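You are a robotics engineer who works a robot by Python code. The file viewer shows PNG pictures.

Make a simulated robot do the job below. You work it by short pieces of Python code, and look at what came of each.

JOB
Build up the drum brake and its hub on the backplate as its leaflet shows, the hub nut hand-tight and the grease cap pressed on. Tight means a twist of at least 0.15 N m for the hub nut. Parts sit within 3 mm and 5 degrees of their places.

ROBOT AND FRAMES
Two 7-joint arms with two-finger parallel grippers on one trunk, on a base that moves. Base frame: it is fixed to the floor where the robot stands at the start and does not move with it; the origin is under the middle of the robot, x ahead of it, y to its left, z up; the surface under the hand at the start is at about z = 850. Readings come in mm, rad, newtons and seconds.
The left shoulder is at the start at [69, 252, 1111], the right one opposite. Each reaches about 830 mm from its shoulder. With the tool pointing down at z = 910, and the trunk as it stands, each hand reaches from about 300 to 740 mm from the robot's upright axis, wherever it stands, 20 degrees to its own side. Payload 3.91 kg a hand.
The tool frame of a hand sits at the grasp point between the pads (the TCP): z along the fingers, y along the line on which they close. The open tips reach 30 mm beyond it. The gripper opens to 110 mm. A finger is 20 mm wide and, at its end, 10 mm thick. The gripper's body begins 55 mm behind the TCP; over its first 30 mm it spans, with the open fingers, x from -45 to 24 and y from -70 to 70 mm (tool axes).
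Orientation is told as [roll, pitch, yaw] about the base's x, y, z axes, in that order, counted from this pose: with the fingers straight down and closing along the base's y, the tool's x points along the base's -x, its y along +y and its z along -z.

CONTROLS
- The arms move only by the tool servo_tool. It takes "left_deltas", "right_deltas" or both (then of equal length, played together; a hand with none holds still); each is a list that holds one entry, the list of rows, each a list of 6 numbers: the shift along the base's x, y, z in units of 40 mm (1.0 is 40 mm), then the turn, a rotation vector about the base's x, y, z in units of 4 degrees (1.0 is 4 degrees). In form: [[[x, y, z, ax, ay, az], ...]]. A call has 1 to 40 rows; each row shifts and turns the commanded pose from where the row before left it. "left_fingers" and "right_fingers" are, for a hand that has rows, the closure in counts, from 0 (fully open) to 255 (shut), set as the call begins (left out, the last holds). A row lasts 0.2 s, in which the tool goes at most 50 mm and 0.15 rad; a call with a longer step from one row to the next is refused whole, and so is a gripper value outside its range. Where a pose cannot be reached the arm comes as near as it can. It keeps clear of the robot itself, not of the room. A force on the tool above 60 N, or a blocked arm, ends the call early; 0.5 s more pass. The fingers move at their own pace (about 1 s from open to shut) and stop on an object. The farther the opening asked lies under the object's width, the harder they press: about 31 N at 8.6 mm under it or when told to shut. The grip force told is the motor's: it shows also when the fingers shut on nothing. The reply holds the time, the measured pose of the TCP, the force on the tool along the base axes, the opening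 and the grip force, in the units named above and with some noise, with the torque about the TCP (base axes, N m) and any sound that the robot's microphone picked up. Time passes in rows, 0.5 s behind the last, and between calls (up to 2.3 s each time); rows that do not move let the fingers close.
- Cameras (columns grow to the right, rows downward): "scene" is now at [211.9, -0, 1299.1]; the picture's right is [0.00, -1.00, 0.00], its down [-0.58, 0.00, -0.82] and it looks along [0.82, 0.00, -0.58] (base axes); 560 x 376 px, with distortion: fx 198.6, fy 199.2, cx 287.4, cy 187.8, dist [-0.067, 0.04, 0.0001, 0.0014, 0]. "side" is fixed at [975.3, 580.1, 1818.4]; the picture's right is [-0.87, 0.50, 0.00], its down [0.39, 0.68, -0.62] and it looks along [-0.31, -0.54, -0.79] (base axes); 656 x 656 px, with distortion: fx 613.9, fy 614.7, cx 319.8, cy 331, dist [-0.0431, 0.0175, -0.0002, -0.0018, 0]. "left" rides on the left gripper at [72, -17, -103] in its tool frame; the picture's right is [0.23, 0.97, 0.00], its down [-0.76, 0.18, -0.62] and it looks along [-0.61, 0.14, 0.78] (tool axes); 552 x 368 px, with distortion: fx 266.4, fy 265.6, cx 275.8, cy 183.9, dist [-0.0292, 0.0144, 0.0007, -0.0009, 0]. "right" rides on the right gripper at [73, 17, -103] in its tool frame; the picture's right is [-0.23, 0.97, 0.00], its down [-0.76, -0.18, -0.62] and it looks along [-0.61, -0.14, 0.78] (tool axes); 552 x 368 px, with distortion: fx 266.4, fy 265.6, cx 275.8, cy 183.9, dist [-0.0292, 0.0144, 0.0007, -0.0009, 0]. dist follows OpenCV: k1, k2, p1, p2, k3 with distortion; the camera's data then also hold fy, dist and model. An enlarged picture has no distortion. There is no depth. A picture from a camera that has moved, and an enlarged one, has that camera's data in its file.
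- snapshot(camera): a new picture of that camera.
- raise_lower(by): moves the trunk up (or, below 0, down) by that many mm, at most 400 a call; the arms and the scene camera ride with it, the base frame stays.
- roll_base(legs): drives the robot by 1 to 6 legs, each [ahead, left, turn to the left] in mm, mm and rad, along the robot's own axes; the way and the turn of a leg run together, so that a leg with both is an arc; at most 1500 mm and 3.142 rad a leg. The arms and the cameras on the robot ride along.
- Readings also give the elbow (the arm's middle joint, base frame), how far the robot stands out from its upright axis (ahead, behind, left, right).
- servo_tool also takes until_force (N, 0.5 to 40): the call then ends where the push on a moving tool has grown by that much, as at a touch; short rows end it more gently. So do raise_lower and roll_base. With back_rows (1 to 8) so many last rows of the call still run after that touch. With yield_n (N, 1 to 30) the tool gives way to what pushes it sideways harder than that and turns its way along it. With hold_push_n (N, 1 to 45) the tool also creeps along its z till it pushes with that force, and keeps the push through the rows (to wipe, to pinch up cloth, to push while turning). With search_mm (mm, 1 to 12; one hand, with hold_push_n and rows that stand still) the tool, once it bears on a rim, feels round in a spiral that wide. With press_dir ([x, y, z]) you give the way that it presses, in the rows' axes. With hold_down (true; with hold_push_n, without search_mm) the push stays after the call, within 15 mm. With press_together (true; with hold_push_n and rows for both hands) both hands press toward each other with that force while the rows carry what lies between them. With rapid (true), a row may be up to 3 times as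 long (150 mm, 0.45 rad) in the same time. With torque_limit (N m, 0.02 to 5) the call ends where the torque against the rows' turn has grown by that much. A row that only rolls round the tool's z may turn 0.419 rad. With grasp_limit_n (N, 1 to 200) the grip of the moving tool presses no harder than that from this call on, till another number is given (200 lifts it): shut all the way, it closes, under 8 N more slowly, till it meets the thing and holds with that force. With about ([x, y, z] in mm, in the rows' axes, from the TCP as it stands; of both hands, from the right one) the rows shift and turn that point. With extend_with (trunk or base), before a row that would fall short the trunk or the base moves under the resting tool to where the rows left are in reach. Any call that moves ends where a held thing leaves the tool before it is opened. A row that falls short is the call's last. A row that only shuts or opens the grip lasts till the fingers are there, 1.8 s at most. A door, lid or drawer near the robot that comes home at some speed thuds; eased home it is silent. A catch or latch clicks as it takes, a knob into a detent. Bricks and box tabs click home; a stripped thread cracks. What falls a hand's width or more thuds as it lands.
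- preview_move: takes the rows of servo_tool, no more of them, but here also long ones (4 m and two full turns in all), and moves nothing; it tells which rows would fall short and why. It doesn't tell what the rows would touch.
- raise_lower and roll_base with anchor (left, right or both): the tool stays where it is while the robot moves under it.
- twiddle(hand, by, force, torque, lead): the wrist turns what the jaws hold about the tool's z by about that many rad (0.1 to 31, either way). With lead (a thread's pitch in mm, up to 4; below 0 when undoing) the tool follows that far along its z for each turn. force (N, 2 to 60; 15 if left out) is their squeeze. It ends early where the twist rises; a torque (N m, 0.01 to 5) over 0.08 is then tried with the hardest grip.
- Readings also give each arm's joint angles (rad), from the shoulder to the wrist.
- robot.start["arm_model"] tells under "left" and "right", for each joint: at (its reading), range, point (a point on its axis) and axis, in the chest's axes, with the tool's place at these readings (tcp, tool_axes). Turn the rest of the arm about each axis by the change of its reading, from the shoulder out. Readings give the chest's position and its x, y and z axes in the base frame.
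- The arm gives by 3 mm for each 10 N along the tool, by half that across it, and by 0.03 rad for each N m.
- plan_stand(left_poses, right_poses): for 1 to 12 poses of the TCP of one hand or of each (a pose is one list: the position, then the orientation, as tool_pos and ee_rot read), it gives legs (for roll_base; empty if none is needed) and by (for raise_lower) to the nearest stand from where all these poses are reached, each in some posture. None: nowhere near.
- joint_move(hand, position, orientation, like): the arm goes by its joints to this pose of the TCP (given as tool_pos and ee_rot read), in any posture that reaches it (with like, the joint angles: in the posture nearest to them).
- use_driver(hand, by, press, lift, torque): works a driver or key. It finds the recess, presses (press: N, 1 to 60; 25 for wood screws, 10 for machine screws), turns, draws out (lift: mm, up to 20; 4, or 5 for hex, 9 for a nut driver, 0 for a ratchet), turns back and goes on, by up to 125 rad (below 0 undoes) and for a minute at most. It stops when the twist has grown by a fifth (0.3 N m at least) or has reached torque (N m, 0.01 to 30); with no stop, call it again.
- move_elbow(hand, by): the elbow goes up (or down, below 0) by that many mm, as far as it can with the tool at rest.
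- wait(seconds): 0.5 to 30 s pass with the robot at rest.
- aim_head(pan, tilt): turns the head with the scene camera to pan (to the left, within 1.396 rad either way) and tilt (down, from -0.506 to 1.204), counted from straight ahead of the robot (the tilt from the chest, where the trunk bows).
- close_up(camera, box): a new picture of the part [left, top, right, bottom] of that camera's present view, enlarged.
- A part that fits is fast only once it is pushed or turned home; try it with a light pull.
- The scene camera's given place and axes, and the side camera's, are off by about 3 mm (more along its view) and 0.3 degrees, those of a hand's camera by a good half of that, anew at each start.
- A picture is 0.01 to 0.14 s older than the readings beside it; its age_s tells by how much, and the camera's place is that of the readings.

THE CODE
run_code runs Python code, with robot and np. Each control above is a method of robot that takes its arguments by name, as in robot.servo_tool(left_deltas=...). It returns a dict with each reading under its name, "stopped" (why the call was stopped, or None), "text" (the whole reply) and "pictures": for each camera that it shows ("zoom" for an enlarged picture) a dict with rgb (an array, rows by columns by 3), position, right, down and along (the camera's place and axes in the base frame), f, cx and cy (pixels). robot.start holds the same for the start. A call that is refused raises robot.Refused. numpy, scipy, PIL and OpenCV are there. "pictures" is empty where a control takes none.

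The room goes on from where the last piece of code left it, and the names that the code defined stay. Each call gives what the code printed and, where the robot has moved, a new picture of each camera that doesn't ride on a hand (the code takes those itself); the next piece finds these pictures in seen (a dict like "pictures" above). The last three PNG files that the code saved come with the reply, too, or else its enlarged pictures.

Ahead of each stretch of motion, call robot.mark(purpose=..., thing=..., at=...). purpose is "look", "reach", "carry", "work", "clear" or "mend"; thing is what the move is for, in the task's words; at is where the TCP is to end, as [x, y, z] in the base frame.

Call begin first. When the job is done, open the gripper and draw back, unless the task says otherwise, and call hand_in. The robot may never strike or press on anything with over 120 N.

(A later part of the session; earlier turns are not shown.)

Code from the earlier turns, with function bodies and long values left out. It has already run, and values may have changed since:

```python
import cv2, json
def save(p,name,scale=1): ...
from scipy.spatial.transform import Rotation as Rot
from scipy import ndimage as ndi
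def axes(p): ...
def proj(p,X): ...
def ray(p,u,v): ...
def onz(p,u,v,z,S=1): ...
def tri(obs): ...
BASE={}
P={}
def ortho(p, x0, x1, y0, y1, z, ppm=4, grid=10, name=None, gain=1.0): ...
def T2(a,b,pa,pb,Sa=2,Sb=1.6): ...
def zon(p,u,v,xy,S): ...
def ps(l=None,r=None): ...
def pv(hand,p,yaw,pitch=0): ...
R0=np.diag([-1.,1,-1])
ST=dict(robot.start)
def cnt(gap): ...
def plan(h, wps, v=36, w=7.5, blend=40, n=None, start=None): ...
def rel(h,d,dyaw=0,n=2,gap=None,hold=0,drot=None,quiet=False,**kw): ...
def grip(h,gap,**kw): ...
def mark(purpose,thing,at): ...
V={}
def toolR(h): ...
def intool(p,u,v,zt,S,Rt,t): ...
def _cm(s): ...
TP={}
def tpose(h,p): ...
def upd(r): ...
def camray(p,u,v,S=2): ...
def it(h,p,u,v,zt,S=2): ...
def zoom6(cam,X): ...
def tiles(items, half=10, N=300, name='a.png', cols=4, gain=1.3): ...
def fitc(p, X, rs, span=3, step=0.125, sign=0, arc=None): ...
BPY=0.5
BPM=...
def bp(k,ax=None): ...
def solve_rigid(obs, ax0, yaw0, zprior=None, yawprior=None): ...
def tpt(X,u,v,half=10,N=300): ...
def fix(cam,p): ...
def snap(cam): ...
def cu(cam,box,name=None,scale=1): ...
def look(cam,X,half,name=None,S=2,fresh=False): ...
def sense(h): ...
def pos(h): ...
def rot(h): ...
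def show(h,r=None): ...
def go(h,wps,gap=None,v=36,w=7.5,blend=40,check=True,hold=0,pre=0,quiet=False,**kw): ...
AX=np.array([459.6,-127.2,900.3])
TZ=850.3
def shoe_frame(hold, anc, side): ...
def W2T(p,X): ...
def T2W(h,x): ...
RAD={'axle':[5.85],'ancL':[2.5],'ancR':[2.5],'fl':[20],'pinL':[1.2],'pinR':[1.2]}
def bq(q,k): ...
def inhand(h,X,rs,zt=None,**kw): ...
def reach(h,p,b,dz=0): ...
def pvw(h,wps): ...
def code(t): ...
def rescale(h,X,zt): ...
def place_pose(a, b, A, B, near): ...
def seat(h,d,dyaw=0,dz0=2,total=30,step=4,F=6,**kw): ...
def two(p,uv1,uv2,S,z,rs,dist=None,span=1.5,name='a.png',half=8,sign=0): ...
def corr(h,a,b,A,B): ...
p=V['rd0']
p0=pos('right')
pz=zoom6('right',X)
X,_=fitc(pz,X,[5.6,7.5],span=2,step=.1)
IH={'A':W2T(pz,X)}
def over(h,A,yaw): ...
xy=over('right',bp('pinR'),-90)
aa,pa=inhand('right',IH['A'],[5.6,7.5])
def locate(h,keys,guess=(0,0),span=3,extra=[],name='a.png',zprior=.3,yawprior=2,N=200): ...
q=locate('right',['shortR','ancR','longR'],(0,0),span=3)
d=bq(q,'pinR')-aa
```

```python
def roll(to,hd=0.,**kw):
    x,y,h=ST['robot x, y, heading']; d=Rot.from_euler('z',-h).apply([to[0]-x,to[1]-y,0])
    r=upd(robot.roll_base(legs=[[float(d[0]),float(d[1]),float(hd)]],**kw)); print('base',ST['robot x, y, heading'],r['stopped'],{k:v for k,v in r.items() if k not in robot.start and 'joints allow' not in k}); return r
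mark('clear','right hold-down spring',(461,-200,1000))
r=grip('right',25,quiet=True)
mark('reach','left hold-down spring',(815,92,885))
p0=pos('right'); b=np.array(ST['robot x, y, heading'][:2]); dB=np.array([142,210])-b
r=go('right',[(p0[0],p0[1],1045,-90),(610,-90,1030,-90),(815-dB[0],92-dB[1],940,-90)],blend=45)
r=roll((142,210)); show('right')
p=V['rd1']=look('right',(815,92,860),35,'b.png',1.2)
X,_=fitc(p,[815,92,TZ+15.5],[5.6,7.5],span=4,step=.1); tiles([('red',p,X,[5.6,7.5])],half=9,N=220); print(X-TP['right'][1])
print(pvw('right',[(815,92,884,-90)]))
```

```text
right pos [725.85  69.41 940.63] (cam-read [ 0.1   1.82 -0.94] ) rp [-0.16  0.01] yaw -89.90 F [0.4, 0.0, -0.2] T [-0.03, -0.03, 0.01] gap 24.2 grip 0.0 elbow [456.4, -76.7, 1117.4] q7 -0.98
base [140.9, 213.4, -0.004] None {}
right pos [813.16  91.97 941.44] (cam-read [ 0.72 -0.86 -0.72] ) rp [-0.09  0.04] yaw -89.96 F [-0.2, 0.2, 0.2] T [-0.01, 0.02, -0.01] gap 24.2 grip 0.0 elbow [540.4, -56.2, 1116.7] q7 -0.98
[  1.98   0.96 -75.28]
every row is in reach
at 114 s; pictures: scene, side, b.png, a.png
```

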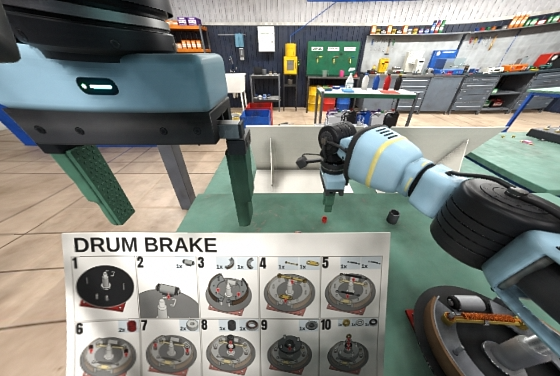

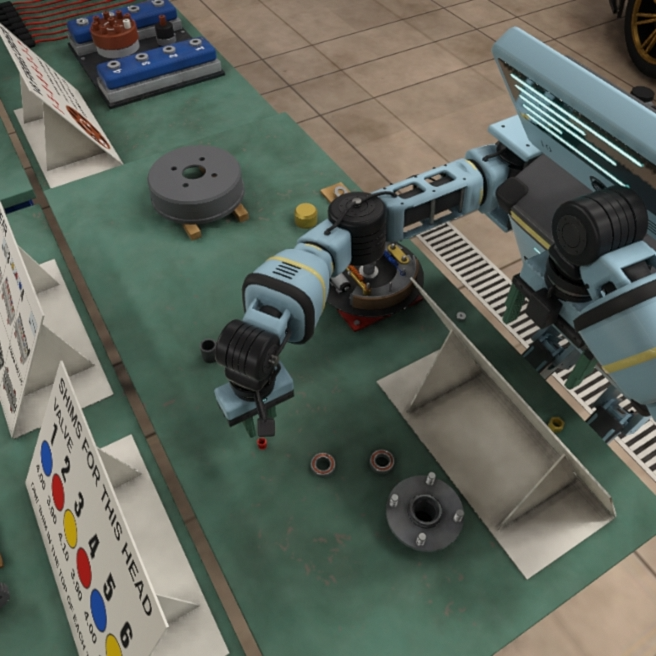

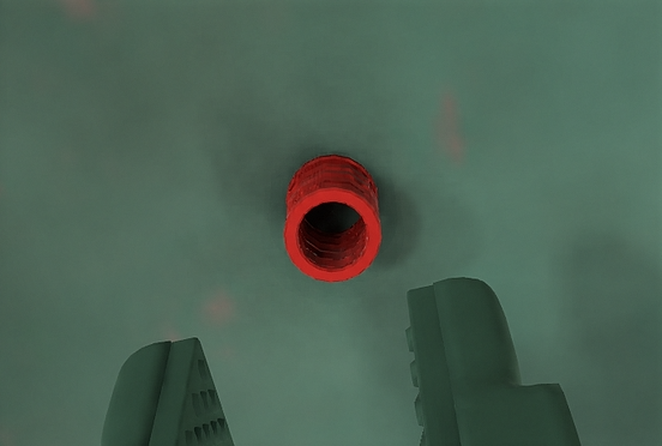

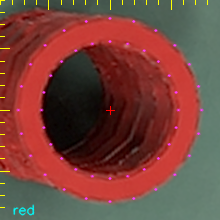

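```python
p0=pos('right'); d=X-TP['right'][1]
r=go('right',[(p0[0]+d[0],p0[1]+d[1],885.5,-90)],v=20,quiet=True)
r=grip('right',0,grasp_limit_n=12)
assert 13<ST['right_finger_gap']<16
X=T2W('right',[0,0,19.5]); pz=zoom6('right',X); X,_=fitc(pz,X,[5.6,7.5],span=3,step=.1); IH={'A':W2T(pz,X)}; print(IH)
xy=over('right',bp('pinL'),-90)
mark('carry','left hold-down spring',(*xy,953))
p0=pos('right')
r=go('right',[(p0[0],p0[1],925,-90),(p0[0]-25,p0[1]-15,960,-90)],v=30,quiet=True)
r=roll((20,165))
r=go('right',[(600,-52,1012,-90),(xy[0]+15,xy[1],1010,-90),(*xy,995,-90),(*xy,983,-90)],v=32,blend=40)
q=locate('right',['ancL','ancR','longL','shortL'],(0,0),span=3)
aa,pa=inhand('right',IH['A'],[5.6,7.5]); d=bq(q,'pinL')-aa; print('slip',W2T(pa,aa)-IH['A'],'offset',d)
save(BASE['right'],'b.png',1.3)
```

```text
right pos [816.22  91.8  885.06] (cam-read [ 0.03  0.01 -0.48] ) rp [-0.07 -0.02] yaw -89.94 F [0.3, 0.2, -0.5] T [-0.02, -0.02, 0.0] gap 14.6 grip 11.6 elbow [540.3, -53.5, 1085.6] q7 -0.99
   {'right_mean force': [-0.33, -0.15, -0.06]}
{'A': array([ 0.7,  0.3, 19.5])}
base [23.3, 163.8, 0.006] None {}
right pos [457.57 -53.81 983.29] (cam-read [ 0.15 -1.62  1.58] ) rp [-0.18  0.03] yaw -89.86 F [0.2, -0.5, 0.6] T [0.0, 0.0, -0.01] gap 14.6 grip 11.0 elbow [324.9, -327.9, 1111.6] q7 -0.35
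backplate [ 459.07 -126.48  901.42    0.18] res [0.3  0.63 0.55 0.29]
slip [-0.   0.1 -0. ] offset [  0.83   1.47 -21.86]
at 122 s; pictures: scene, side, a.png, b.png
```

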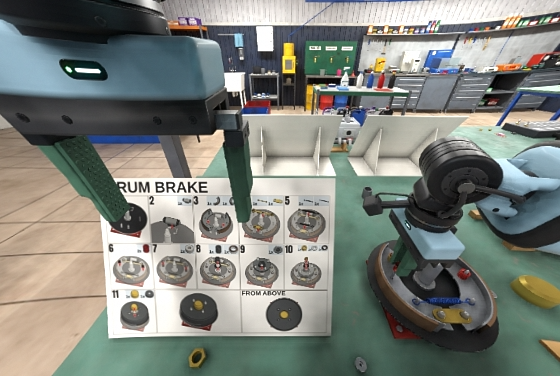

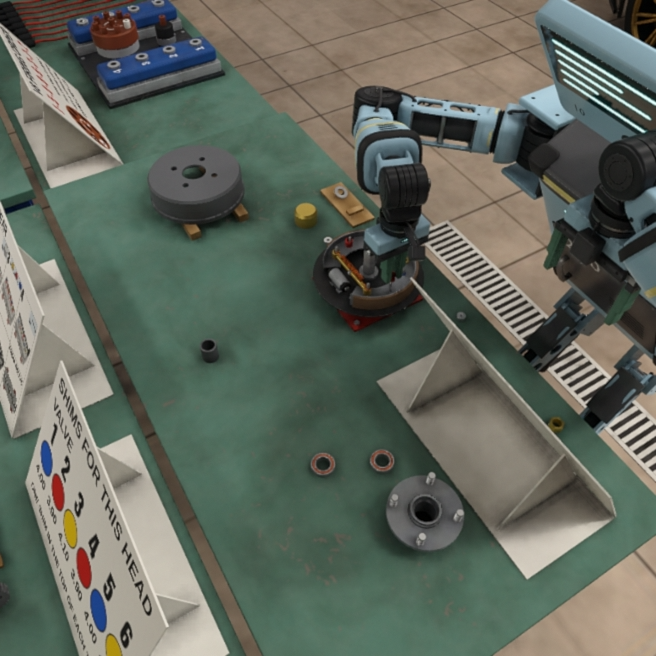

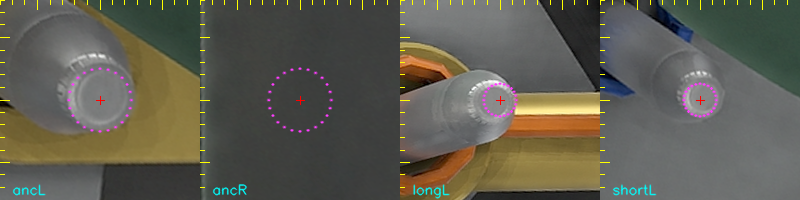

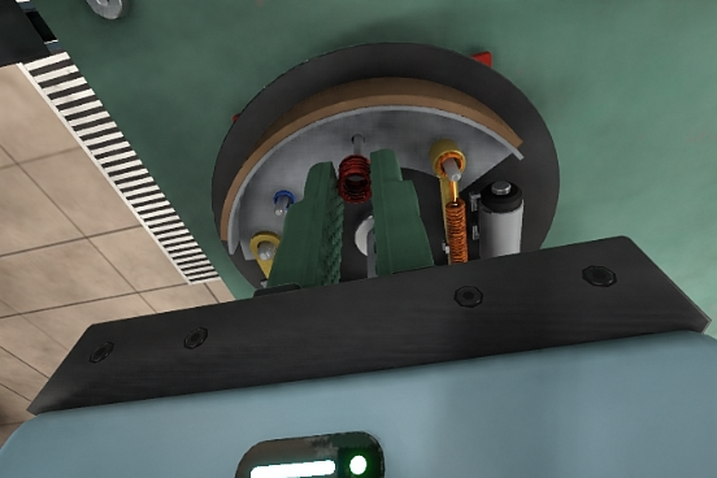

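```python
r=seat('right',d,0,dz0=3,total=36,step=4,F=3)
V['s20']=look('side',bp((0,74,30)),45,'a.png',1)
V['cupLs']=look('side',(334,36,856),20,'b.png',1)
V['cupLc']=look('scene',(334,36,856),20,'c.png',1)
```

```text
right pos [459.88 -53.73 953.1 ] (cam-read [ 0.36 -0.66  1.4 ] ) rp [-0.16  0.06] yaw -89.80 F [-0.5, 0.4, 0.2] T [0.01, 0.0, -0.03] gap 14.6 grip 11.9 elbow [324.4, -327.4, 1097.4] q7 -0.36
  STOPPED: stopped in row 11 (right hand): the force on the tool changed by as much as was asked; the commanded pose now 
  went down 30.2
at 125 s; pictures: scene, side, a.png, b.png, c.png
```

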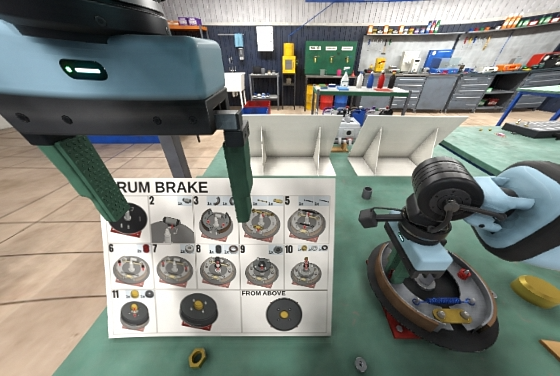

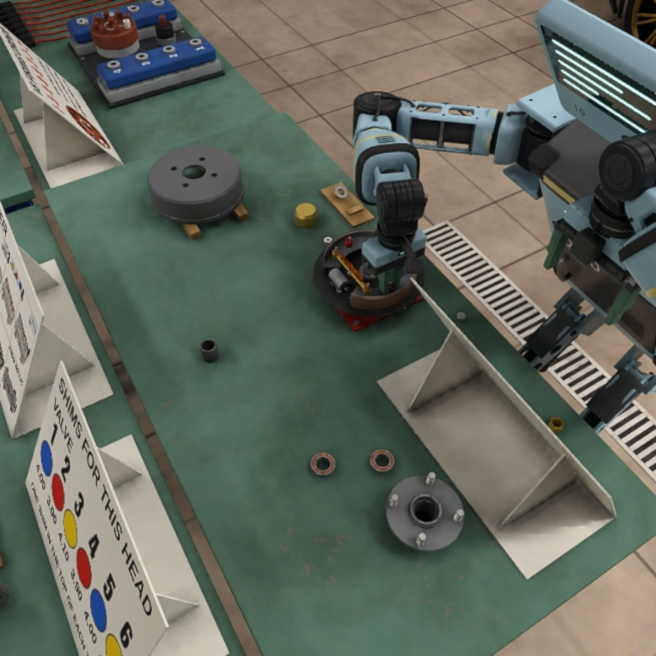

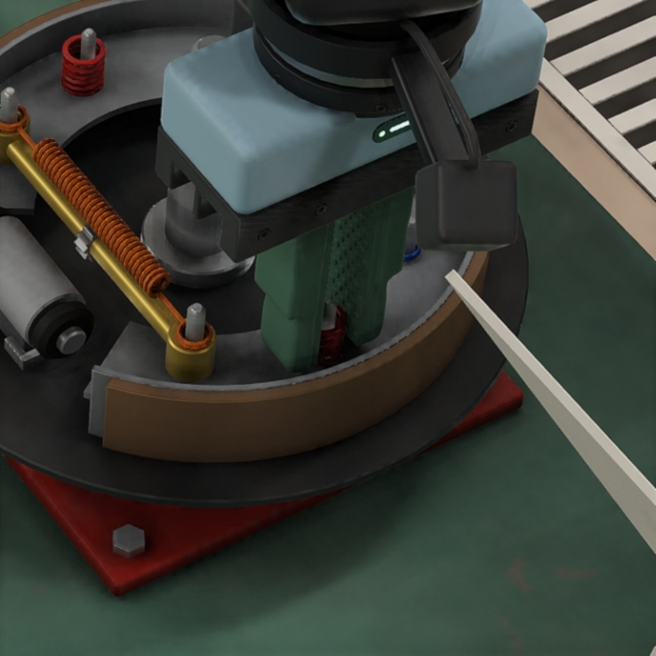

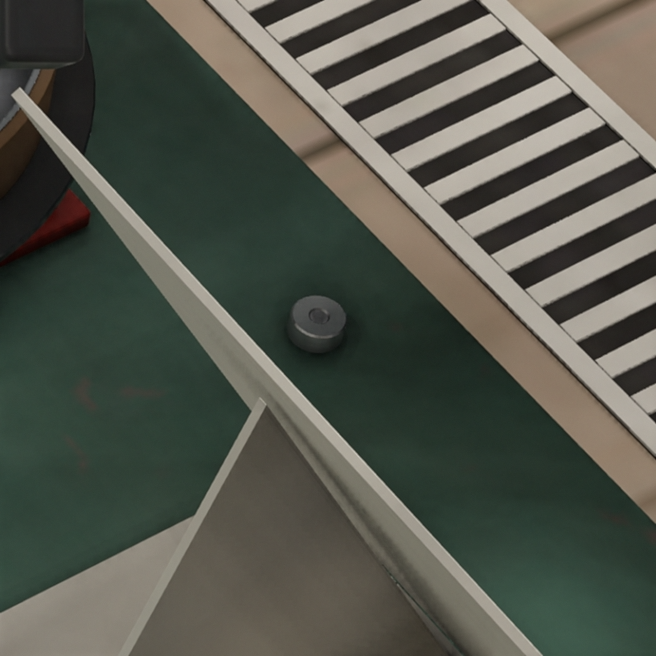

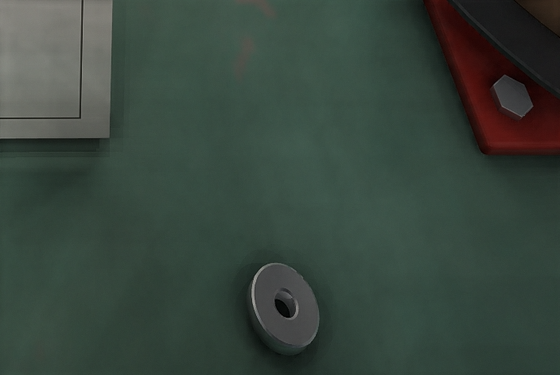

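```python
X,e=tri([(V['cupLs'],319,316,1),(V['cupLc'],286,303,1)]); print(X,e)
mark('clear','left hold-down spring',(460,-54,990))
r=grip('right',26,quiet=True)
mark('reach','left hold-down cup',(X[0],X[1],882))
p0=pos('right')
r=go('right',[(p0[0],p0[1],1000,-90),(X[0],X[1],975,-90),(X[0],X[1],915,-90)],blend=25)
p=V['cu0']=look('right',X,30,'b.png',1.4)
for h_ in (7,8,9):
    Xc,s_=fitc(p,np.r_[X[:2],TZ+h_],[3.3,9],span=4,step=.1); print(h_,Xc,s_)
Xc,s_=fitc(p,np.r_[X[:2],TZ+8],[3.3,9],span=4,step=.1); tiles([('cup',p,Xc,[3.3,9])],half=14,N=340)
```

```text
[335.06  33.93 859.21] [0.71 0.71]
right pos [335.84  34.05 915.27] (cam-read [ 0.69 -0.49 -0.46] ) rp [ 0.1  -0.08] yaw -90.39 F [0.9, 0.9, 0.0] T [0.03, 0.02, 0.01] gap 25.5 grip 0.1 elbow [367.7, -269.1, 1076.5] q7 0.22
7 [335.76  33.13 857.3 ] 0.9618087224662304
8 [335.86  33.63 858.3 ] 0.9962715581059456
9 [335.96  34.03 859.3 ] 0.9932649380216996
at 128 s; pictures: scene, side, b.png, a.png
```

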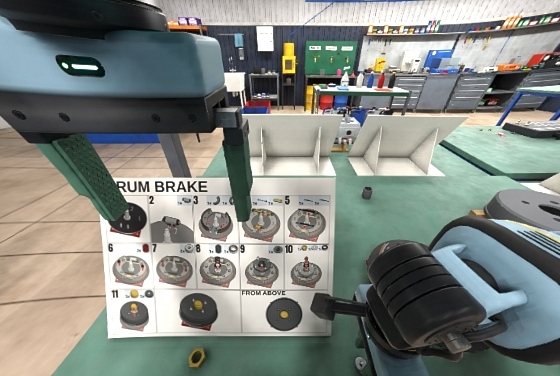

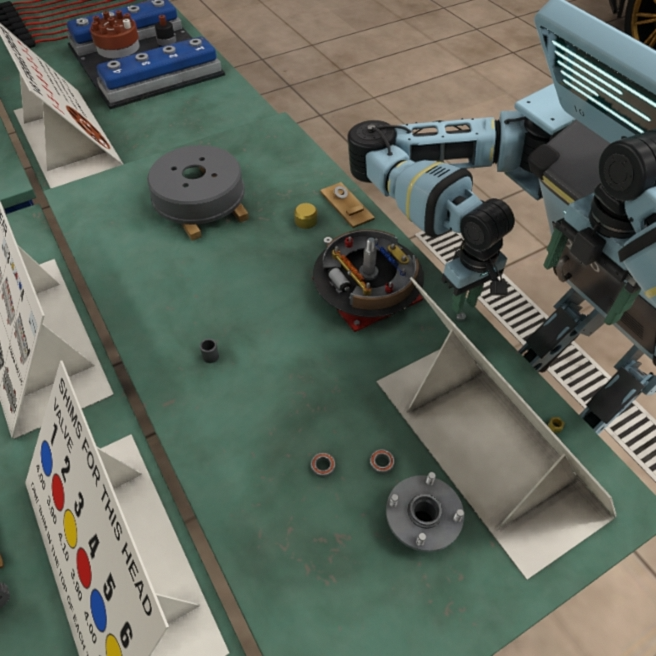

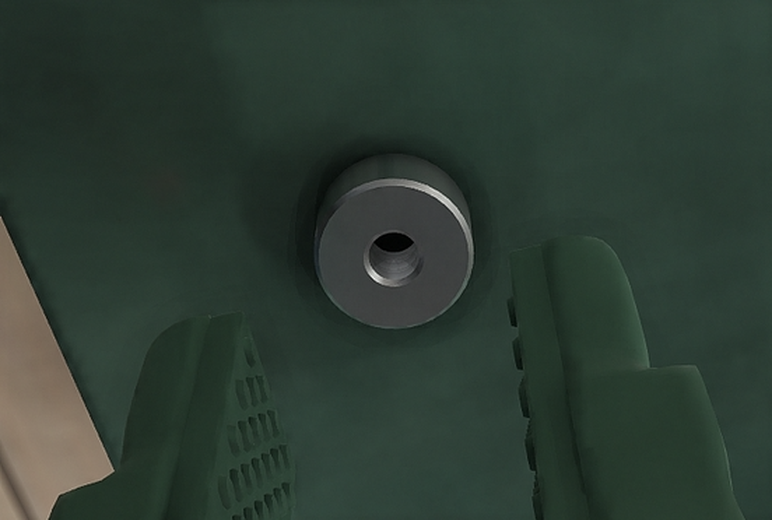

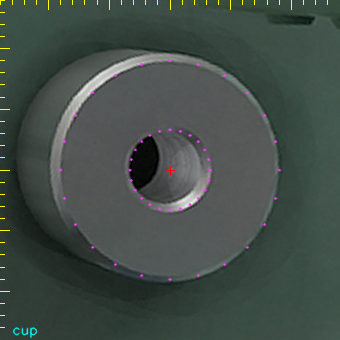

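```python
p0=pos('right'); d=Xc-TP['right'][1]
r=go('right',[(p0[0]+d[0],p0[1]+d[1],882.2,-90)],v=18,gap=28,quiet=True)
r=grip('right',0,grasp_limit_n=30)
assert 16<ST['right_finger_gap']<20
zt=pos('right')[2]-(TZ+8.2)
X=T2W('right',[0,0,zt]); pz=zoom6('right',X); X,_=fitc(pz,X,[3.5,8.7],span=3,step=.1); IH={'A':W2T(pz,X)}; print(IH)
xy=over('right',bp('pinL'),-90)
mark('carry','left hold-down cup',(*xy,965))
p0=pos('right')
r=go('right',[(p0[0],p0[1],975,-90),(xy[0]-15,xy[1]+10,1005,-90),(*xy,992,-90),(*xy,979,-90)],v=32,blend=35)
q=locate('right',['ancL','longL','shortL'],(0,0),span=3)
aa,pa=inhand('right',IH['A'],[3.5,8.7]); d=bq(q,'pinL')-aa; print('slip',W2T(pa,aa)-IH['A'],'offset',d)
tiles([('cup',pa,aa,[3.5,8.7]),('pin',pa,bq(q,'pinL'),[1.2,2.4])],half=14,N=340,name='b.png')
V['s21']=look('side',bp((0,74,45)),45,'c.png',1)
```

```text
right pos [335.51  33.99 882.9 ] (cam-read [-0.78 -0.01  0.  ] ) rp [ 0.1  -0.02] yaw -89.85 F [0.5, -0.4, 0.4] T [0.01, 0.02, 0.02] gap 17.7 grip 30.9 elbow [362.9, -273.2, 1057.4] q7 0.19
   {'right_mean force': [-0.12, 0.35, -0.14]}
{'A': array([ 0.5,  0. , 24.4])}
right pos [457.94 -53.99 977.24] (cam-read [-0.33 -1.57 -0.53] ) rp [ 0.19 -0.06] yaw -89.84 F [0.3, -0.1, 0.0] T [-0.01, 0.0, -0.01] gap 17.7 grip 31.1 elbow [326.1, -326.4, 1108.4] q7 -0.35
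backplate [ 458.98 -126.24  900.28    0.34] res [0.19 0.47 0.34]
slip [ 0.2  0.  -0. ] offset [  0.68   1.91 -10.99]
at 132 s; pictures: scene, side, a.png, b.png, c.png
```

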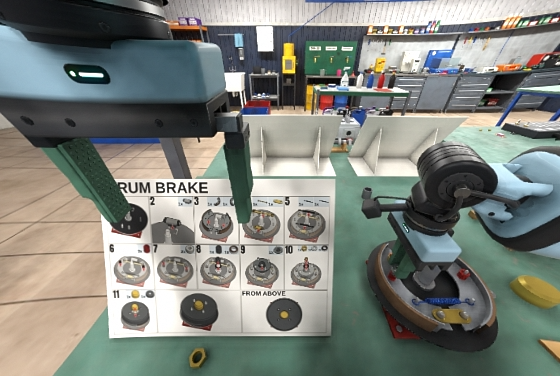

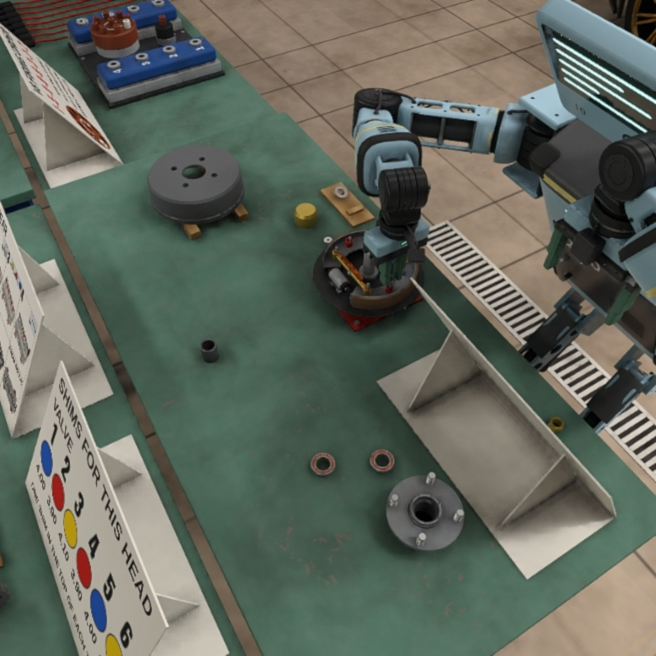

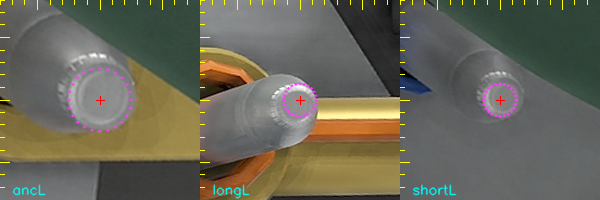

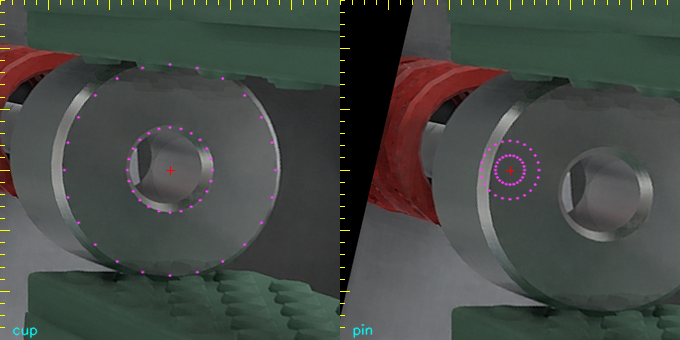

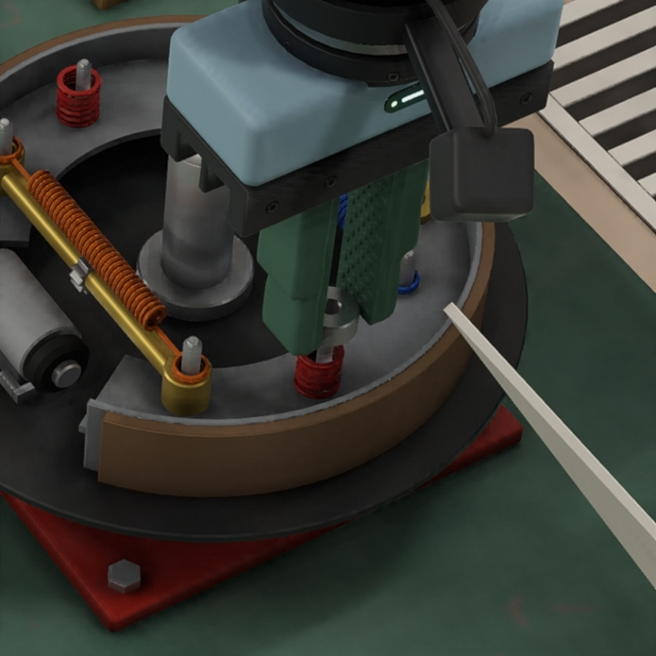

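```python
r=seat('right',d,0,dz0=1,total=15,step=2,F=5)
print(r['text'][-500:])
aa,pa=inhand('right',IH['A'],[3.5,8.7]); tiles([('cup',pa,aa,[3.5,8.7])],half=14,N=340,name='b.png')
V['s21']=look('side',bp((0,74,45)),45,'c.png',1)
```

```text
right pos [458.94 -52.12 972.71] (cam-read [2.08 0.17 0.42] ) rp [ 0.1  -0.08] yaw -89.87 F [-0.5, 0.2, 1.7] T [0.0, 0.03, 0.01] gap 17.7 grip 31.0 elbow [328.7, -325.1, 1103.5] q7 -0.35
  STOPPED: stopped in row 7 (right hand): the force on the tool changed by as much as was asked; the commanded pose now l
  went down 4.5
 allow a turn about the tool's z of: [3.316, -2.618]
trunk travel left (down, up): [-379.0, 135.0]
robot x, y, heading: [23.0, 163.7, 0.006]
stands out: [493.0, 298.0, 446.0, 556.0]
chest position: [71.2, 160.4, 1124.6]
chest axes: [[0.8774, 0.0013, -0.4797], [-0.0014, 1.0, 0.0001], [0.4797, 0.0006, 0.8774]]
head pan, tilt: [0.0, 0.614]
stopped in row 7 (right hand): the force on the tool changed by as much as was asked; the commanded pose now lies on the row's line, as far along as the tool got
at 134 s; pictures: scene, side, b.png, c.png
```

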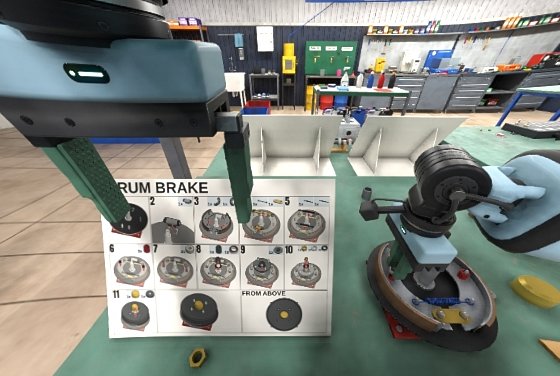

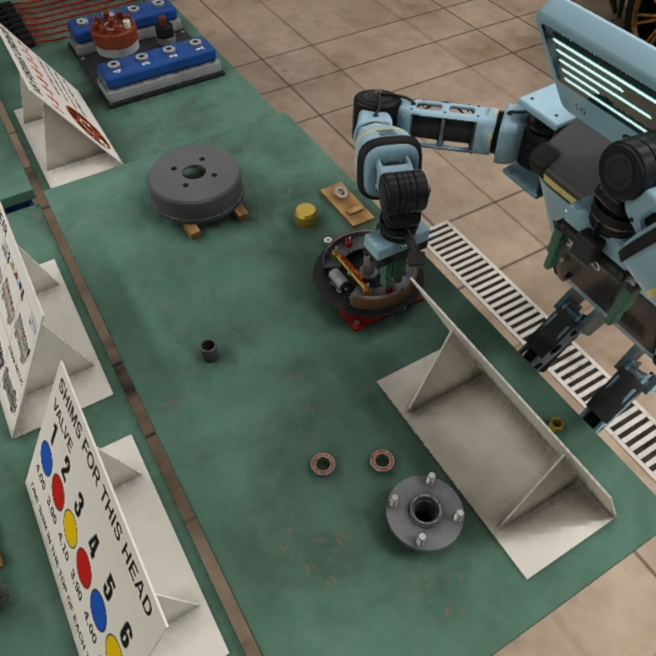

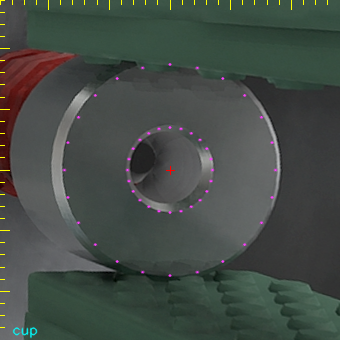

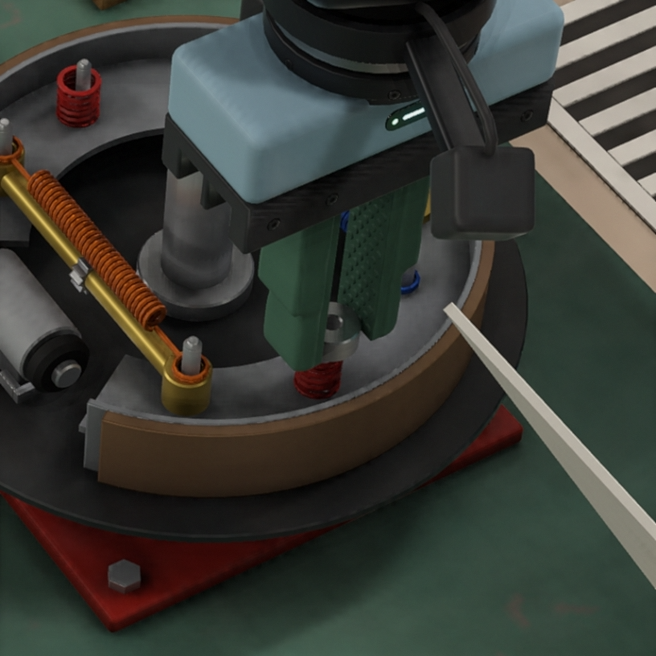

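```python
q=locate('right',['ancL','longL','shortL'],(1,0),span=3,name=None); print('offset',bq(q,'pinL')-aa)
tiles([('pin',pa,bq(q,'pinL'),[1.2,2.4]),('cup axis at pin top',pa,np.r_[aa[:2],bq(q,'pinL')[2]],[1.2,2.4])],half=7,N=340,name='b.png',gain=2)
```

```text
backplate [ 460.43 -126.52  900.27    0.41] res [0.5  0.48 0.74]
offset [-0.12 -1.14 -6.95]
at 134 s; pictures: b.png
```

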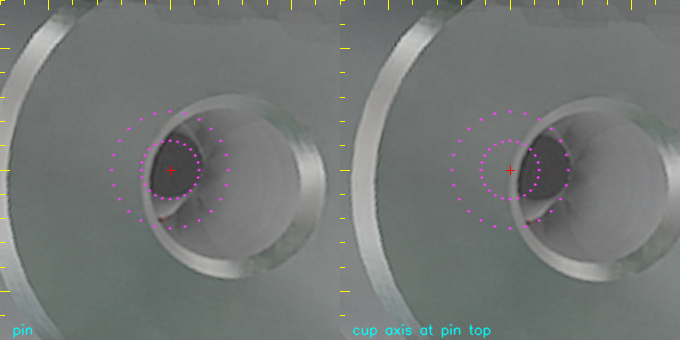

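```python
r=seat('right',(0.1,-1.05),0,dz0=.5,total=11,step=1.5,F=6)
aa,pa=inhand('right',IH['A'],[3.5,8.7]); tiles([('cup',pa,aa,[3.5,8.7])],half=12,N=340,name='b.png',gain=1.6); print(W2T(pa,aa)-IH['A'])
```

```text
right pos [458.   -53.22 966.59] (cam-read [-0.41 -1.04 -0.42] ) rp [ 0.09 -0.11] yaw -89.81 F [-2.9, 0.0, 1.5] T [0.0, 0.05, 0.02] gap 17.7 grip 30.2 elbow [326.7, -324.9, 1104.0] q7 -0.35
  STOPPED: stopped in row 9 (right hand): the force on the tool changed by as much as was asked; the commanded pose now l
   {'heard': 'snap'}
  went down 6.1
[ 0.3  0.1 -0. ]
at 136 s; pictures: scene, side, b.png
```

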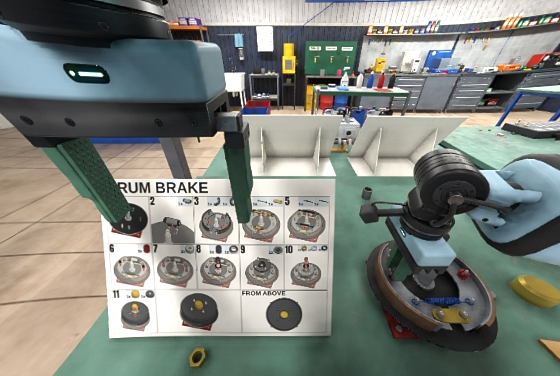

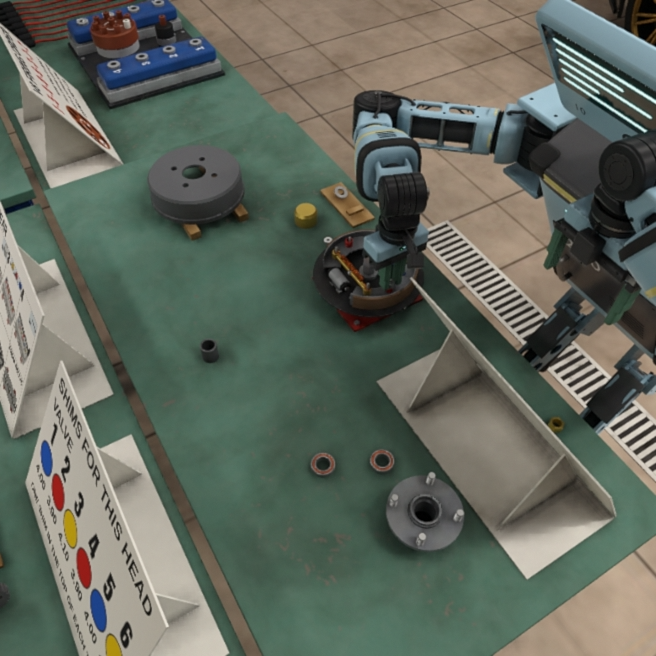

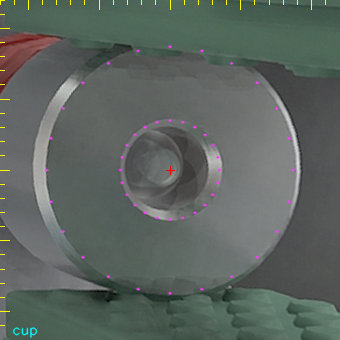

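```python
mark('clear','left hold-down cup',(458,-53,1030))
r=grip('right',28,quiet=True)
X=np.array([459.8,-291,TZ+8.2])
mark('reach','right hold-down cup',(X[0],X[1],882))
p0=pos('right')
r=go('right',[(p0[0],p0[1],1052,-90),(X[0],X[1],1045,-90),(X[0],X[1],915,-90)],blend=45)
p=V['cu1']=look('right',X,30,None)
Xc,s_=fitc(p,X,[3.5,8.7],span=4,step=.1); tiles([('cup',p,Xc,[3.5,8.7])],half=14,N=280); print(Xc-TP['right'][1])
V['s22']=look('side',bp((0,74,35)),45,'c.png',1)
```

```text
right pos [ 459.98 -292.52  915.41] (cam-read [-0.03 -0.03  1.42] ) rp [0.18 0.07] yaw -90.27 F [0.0, -0.2, -0.6] T [-0.01, 0.0, -0.01] gap 27.7 grip 0.1 elbow [175.6, -412.3, 1109.3] q7 -1.07
[ -0.87   1.23 -57.62]
at 140 s; pictures: scene, side, a.png, c.png
```

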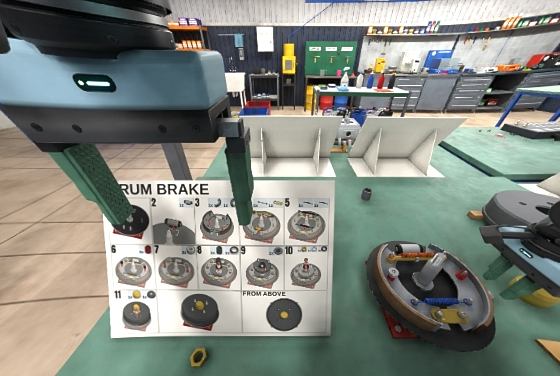

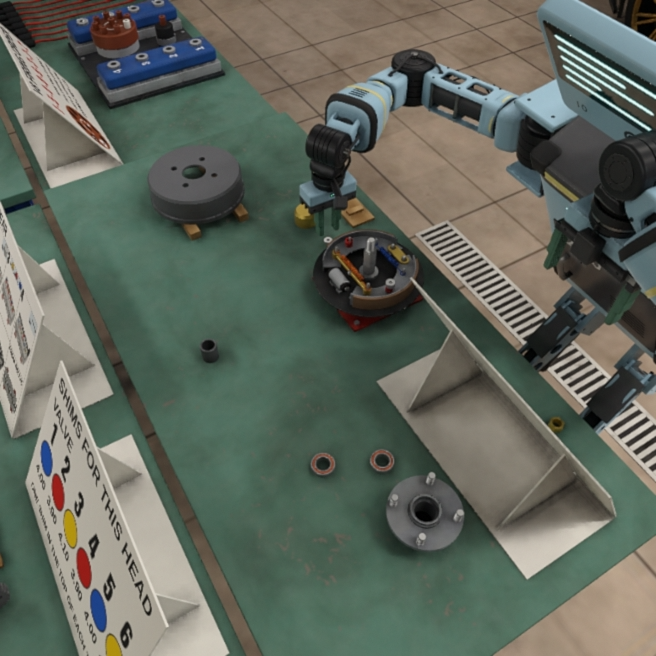

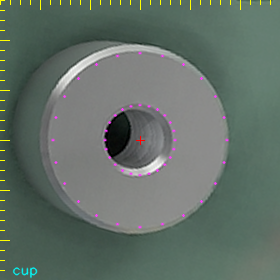

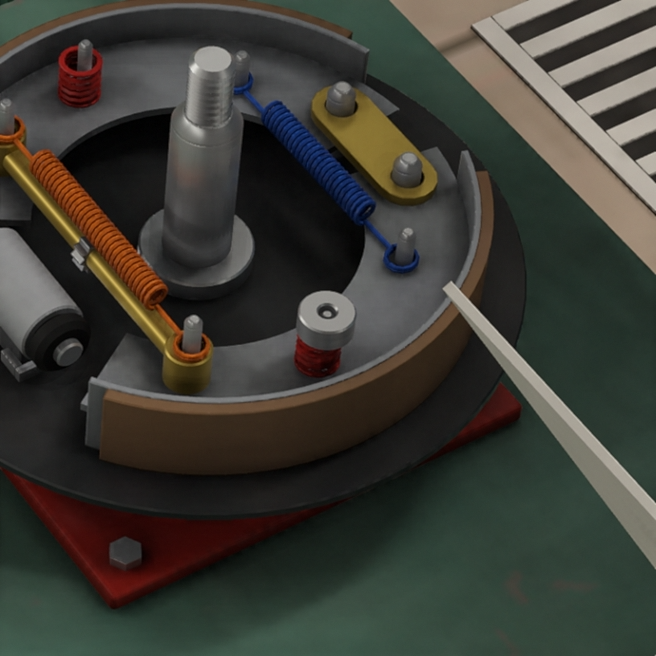

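```python
p0=pos('right'); d=Xc-TP['right'][1]
r=go('right',[(p0[0]+d[0],p0[1]+d[1],882.4,-90)],v=18,quiet=True)
r=grip('right',0,grasp_limit_n=30)
assert 16<ST['right_finger_gap']<20
zt=pos('right')[2]-(TZ+8.2)
X=T2W('right',[0,0,zt]); pz=zoom6('right',X); X,_=fitc(pz,X,[3.5,8.7],span=3,step=.1); IH={'A':W2T(pz,X)}; print(IH)
xy=over('right',bp('pinR'),-90)
mark('carry','right hold-down cup',(*xy,966))
p0=pos('right')
r=go('right',[(p0[0],p0[1],992,-90),(*xy,998,-90),(*xy,979,-90)],v=28,blend=30)
q=locate('right',['ancR','longR','shortR'],(0,0),span=3)
aa,pa=inhand('right',IH['A'],[3.5,8.7]); d=bq(q,'pinR')-aa; print('slip',W2T(pa,aa)-IH['A'],'offset',d)
```

```text
right pos [ 460.   -290.46  882.82] (cam-read [ 0.4  -0.52  0.23] ) rp [0.13 0.07] yaw -89.82 F [-0.5, 0.1, 0.2] T [-0.03, 0.05, 0.0] gap 18.1 grip 31.1 elbow [176.5, -411.4, 1094.8] q7 -1.07
   {'right_mean force': [-0.06, 0.33, 0.42]}
{'A': array([-0.1 ,  0.1 , 24.32])}
right pos [ 458.21 -199.52  978.75] (cam-read [ 0.41 -0.24  0.11] ) rp [-0.2   0.11] yaw -90.23 F [-0.5, -0.8, -0.6] T [0.04, -0.02, 0.0] gap 17.9 grip 31.0 elbow [228.6, -395.2, 1108.4] q7 -0.76
backplate [ 460.06 -127.16  901.19    0.49] res [0.39 0.22 0.47]
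slip [ 0.1 -0.1  0. ] offset [  2.38  -1.53 -12.  ]
at 144 s; pictures: scene, side, a.png
```

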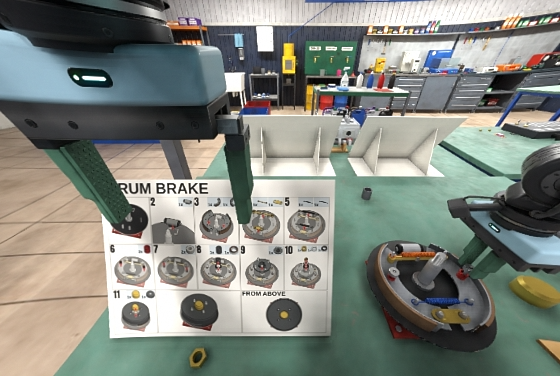

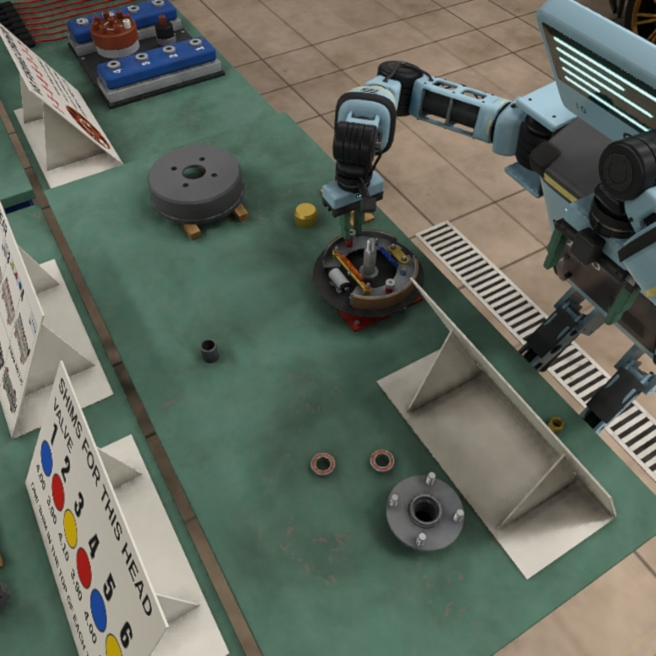

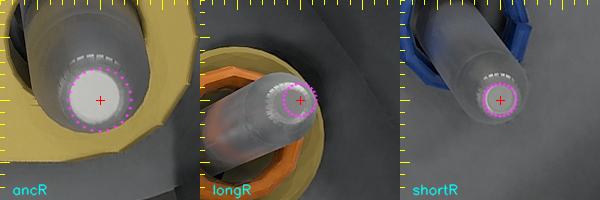

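```python
r=rel('right',[d[0],d[1]+.2,-2.2],n=2,quiet=True)
q=locate('right',['ancR','longR','shortR'],(0,0),span=3,name=None)
aa,pa=inhand('right',IH['A'],[3.5,8.7]); d=bq(q,'pinR')-aa; print('offset',d)
assert np.linalg.norm(d[:2])<2
r=seat('right',d+[0,.2,0],0,dz0=.6,total=15,step=1.6,F=6)
aa,pa=inhand('right',IH['A'],[3.5,8.7]); tiles([('cup',pa,aa,[3.5,8.7])],half=12,N=340,name='b.png',gain=1.6); print(W2T(pa,aa)-IH['A'])
```

```text
backplate [ 459.62 -128.84  900.92    0.48] res [0.39 0.23 0.52]
offset [-0.09  0.62 -8.47]
right pos [ 459.47 -200.75  966.68] (cam-read [-0.45 -0.5  -1.04] ) rp [-0.34  0.01] yaw -90.21 F [-3.7, 0.2, 1.2] T [-0.04, 0.03, 0.01] gap 17.9 grip 30.9 elbow [225.3, -393.6, 1105.0] q7 -0.78
  STOPPED: stopped in row 11 (right hand): the force on the tool changed by as much as was asked; the commanded pose now 
   {'heard': 'snap'}
  went down 8.6
[-0.2 -0.1  0. ]
at 147 s; pictures: scene, side, b.png
```

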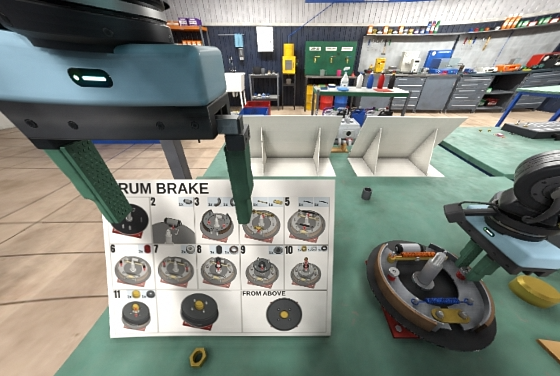

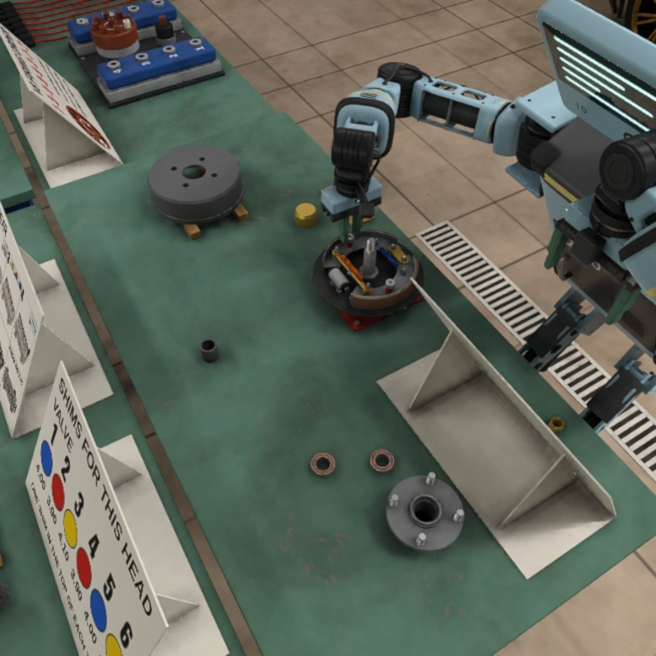

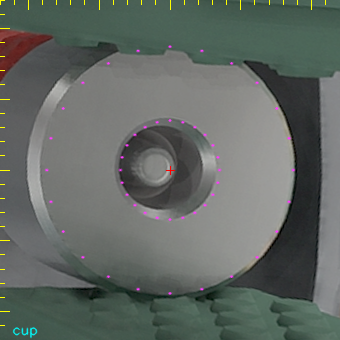

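```python
def radial(p,X,rmax,step=.1):
    ppm=1/step; im=ortho(p,X[0]-rmax,X[0]+rmax,X[1]-rmax,X[1]+rmax,X[2],ppm=ppm,grid=0).astype(float).mean(2); n=im.shape[0]
    pol=cv2.warpPolar(im.astype(np.float32),(int(rmax*ppm),72),((n-1)/2,(n-1)/2),rmax*ppm,cv2.WARP_POLAR_LINEAR)
    g=np.median(np.abs(np.diff(ndi.gaussian_filter1d(pol,1.5,axis=1),axis=1)),0); pk=[i for i in range(2,len(g)-2) if g[i]==g[max(0,i-4):i+5].max() and g[i]>.25*g.max()]
    return [round((i+.5)*step,1) for i in pk]
s1=P['sd_st']; s2=cu('side',[360,430,490,560]); P['sd_hub']=s2
B1,_=fitc(s1,onz(s1,681,752,TZ+12,1.6),[12.5,21],step=.2); B2,_=fitc(s2,onz(s2,178,243,TZ+12,1.6),[12.5,21],step=.2)
print(B1,radial(s1,B1,25),B2,radial(s2,B2,25))
print('b1 by hand cam',tri([(s1,681,752,1.6),(V['st0'],808,303,1.6)]))
SP,_=fitc(P['sd_sh'],onz(P['sd_sh'],120,559,TZ+37,1.6),[12.5,16],step=.2); print('spacer',SP,radial(P['sd_sh'],SP,20))
for k,uv in [('axle thread foot',(528,300)),('journal top',(526,318)),('journal foot',(515,458)),('top',(533,225))]: print(k,zon(P['sd_bp'],*uv,AX[:2]+[-.3,-1],1.6))
tiles([('b1',s1,B1,[12.5,21]),('b2',s2,B2,[12.5,21]),('spacer',P['sd_sh'],SP,[12.5,16])],half=26,N=320)
V['hubside']=cu('side',[375,460,480,565],'b.png',1.3)
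```

```text
[743.11 177.89 862.3 ] [12.4, 15.0, 15.6, 17.4, 17.9, 20.5] [652.62 222.75 862.3 ] [12.4, 14.9, 15.7, 17.4, 17.9, 20.5]
b1 by hand cam (array([742.92, 178.89, 862.84]), array([0.92, 0.92]))
spacer [ 816.22 -131.51  887.3 ] [12.4, 16.2]
axle thread foot [ 458.98 -127.97  967.15]
journal top [ 459.06 -128.02  960.56]
journal foot [ 458.71 -127.77  907.39]
top [ 459.34 -128.23  993.96]
at 147 s; pictures: a.png, b.png
```

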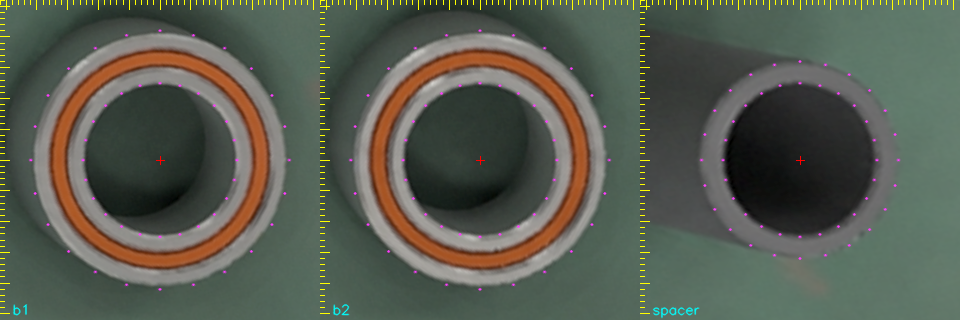

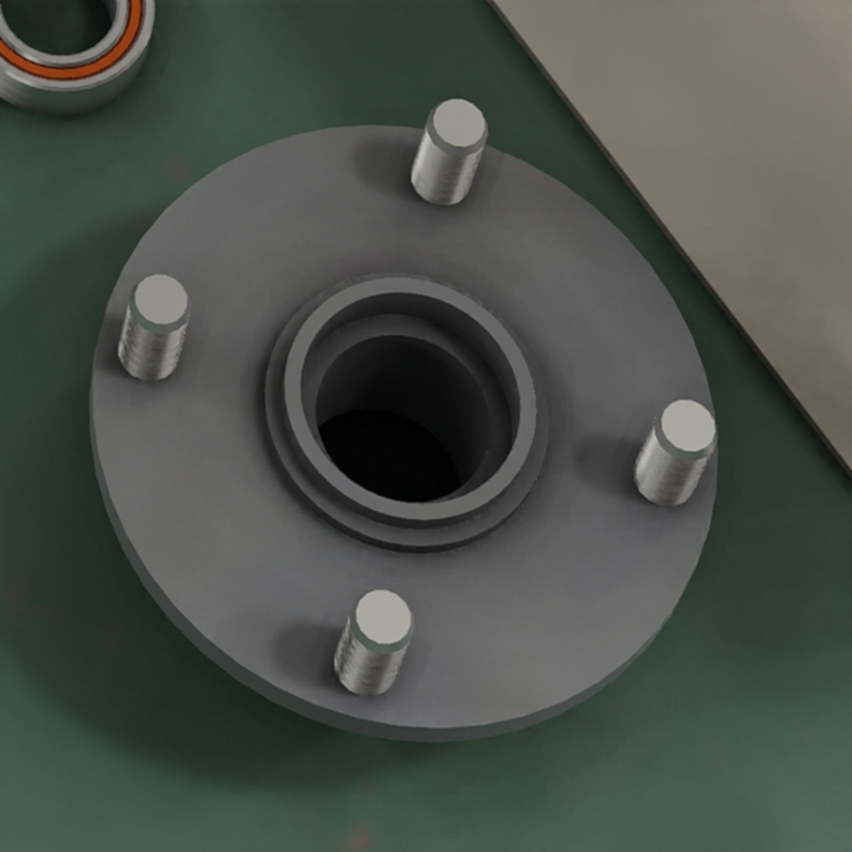

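```python
mark('clear','right hold-down cup',(460,-201,1030))
r=grip('right',28,quiet=True)
p0=pos('right')
r=go('right',[(p0[0],p0[1],1015,-92),(520,-200,1045,-115)],blend=35,quiet=True)
mark('reach','inner bearing',(743,179,886))
r=roll((137,222))
r=go('right',[(735,20,1000,-165),(743,179,965,-180),(743,179,925,-180)],blend=45,gap=56)
p=V['b10']=look('right',B1,40,None)
Xc,s_=fitc(p,[743,179,TZ+12],[12.4,15.3,17.7,20.5],span=4,step=.15); tiles([('b1',p,Xc,[12.4,20.5])],half=26,N=320); print(Xc-TP['right'][1])
```

```text
base [131.5, 220.4, -0.004] None {}
right pos [743.14 180.37 925.09] (cam-read [-1.11  0.74 -0.22] ) rp [ 0.03 -0.33] yaw -179.90 F [-1.1, -0.1, 0.0] T [0.0, 0.01, 0.01] gap 55.7 grip 0.0 elbow [536.8, -47.3, 1098.2] q7 0.93
[  0.41  -0.24 -62.68]
at 156 s; pictures: scene, side, a.png
```

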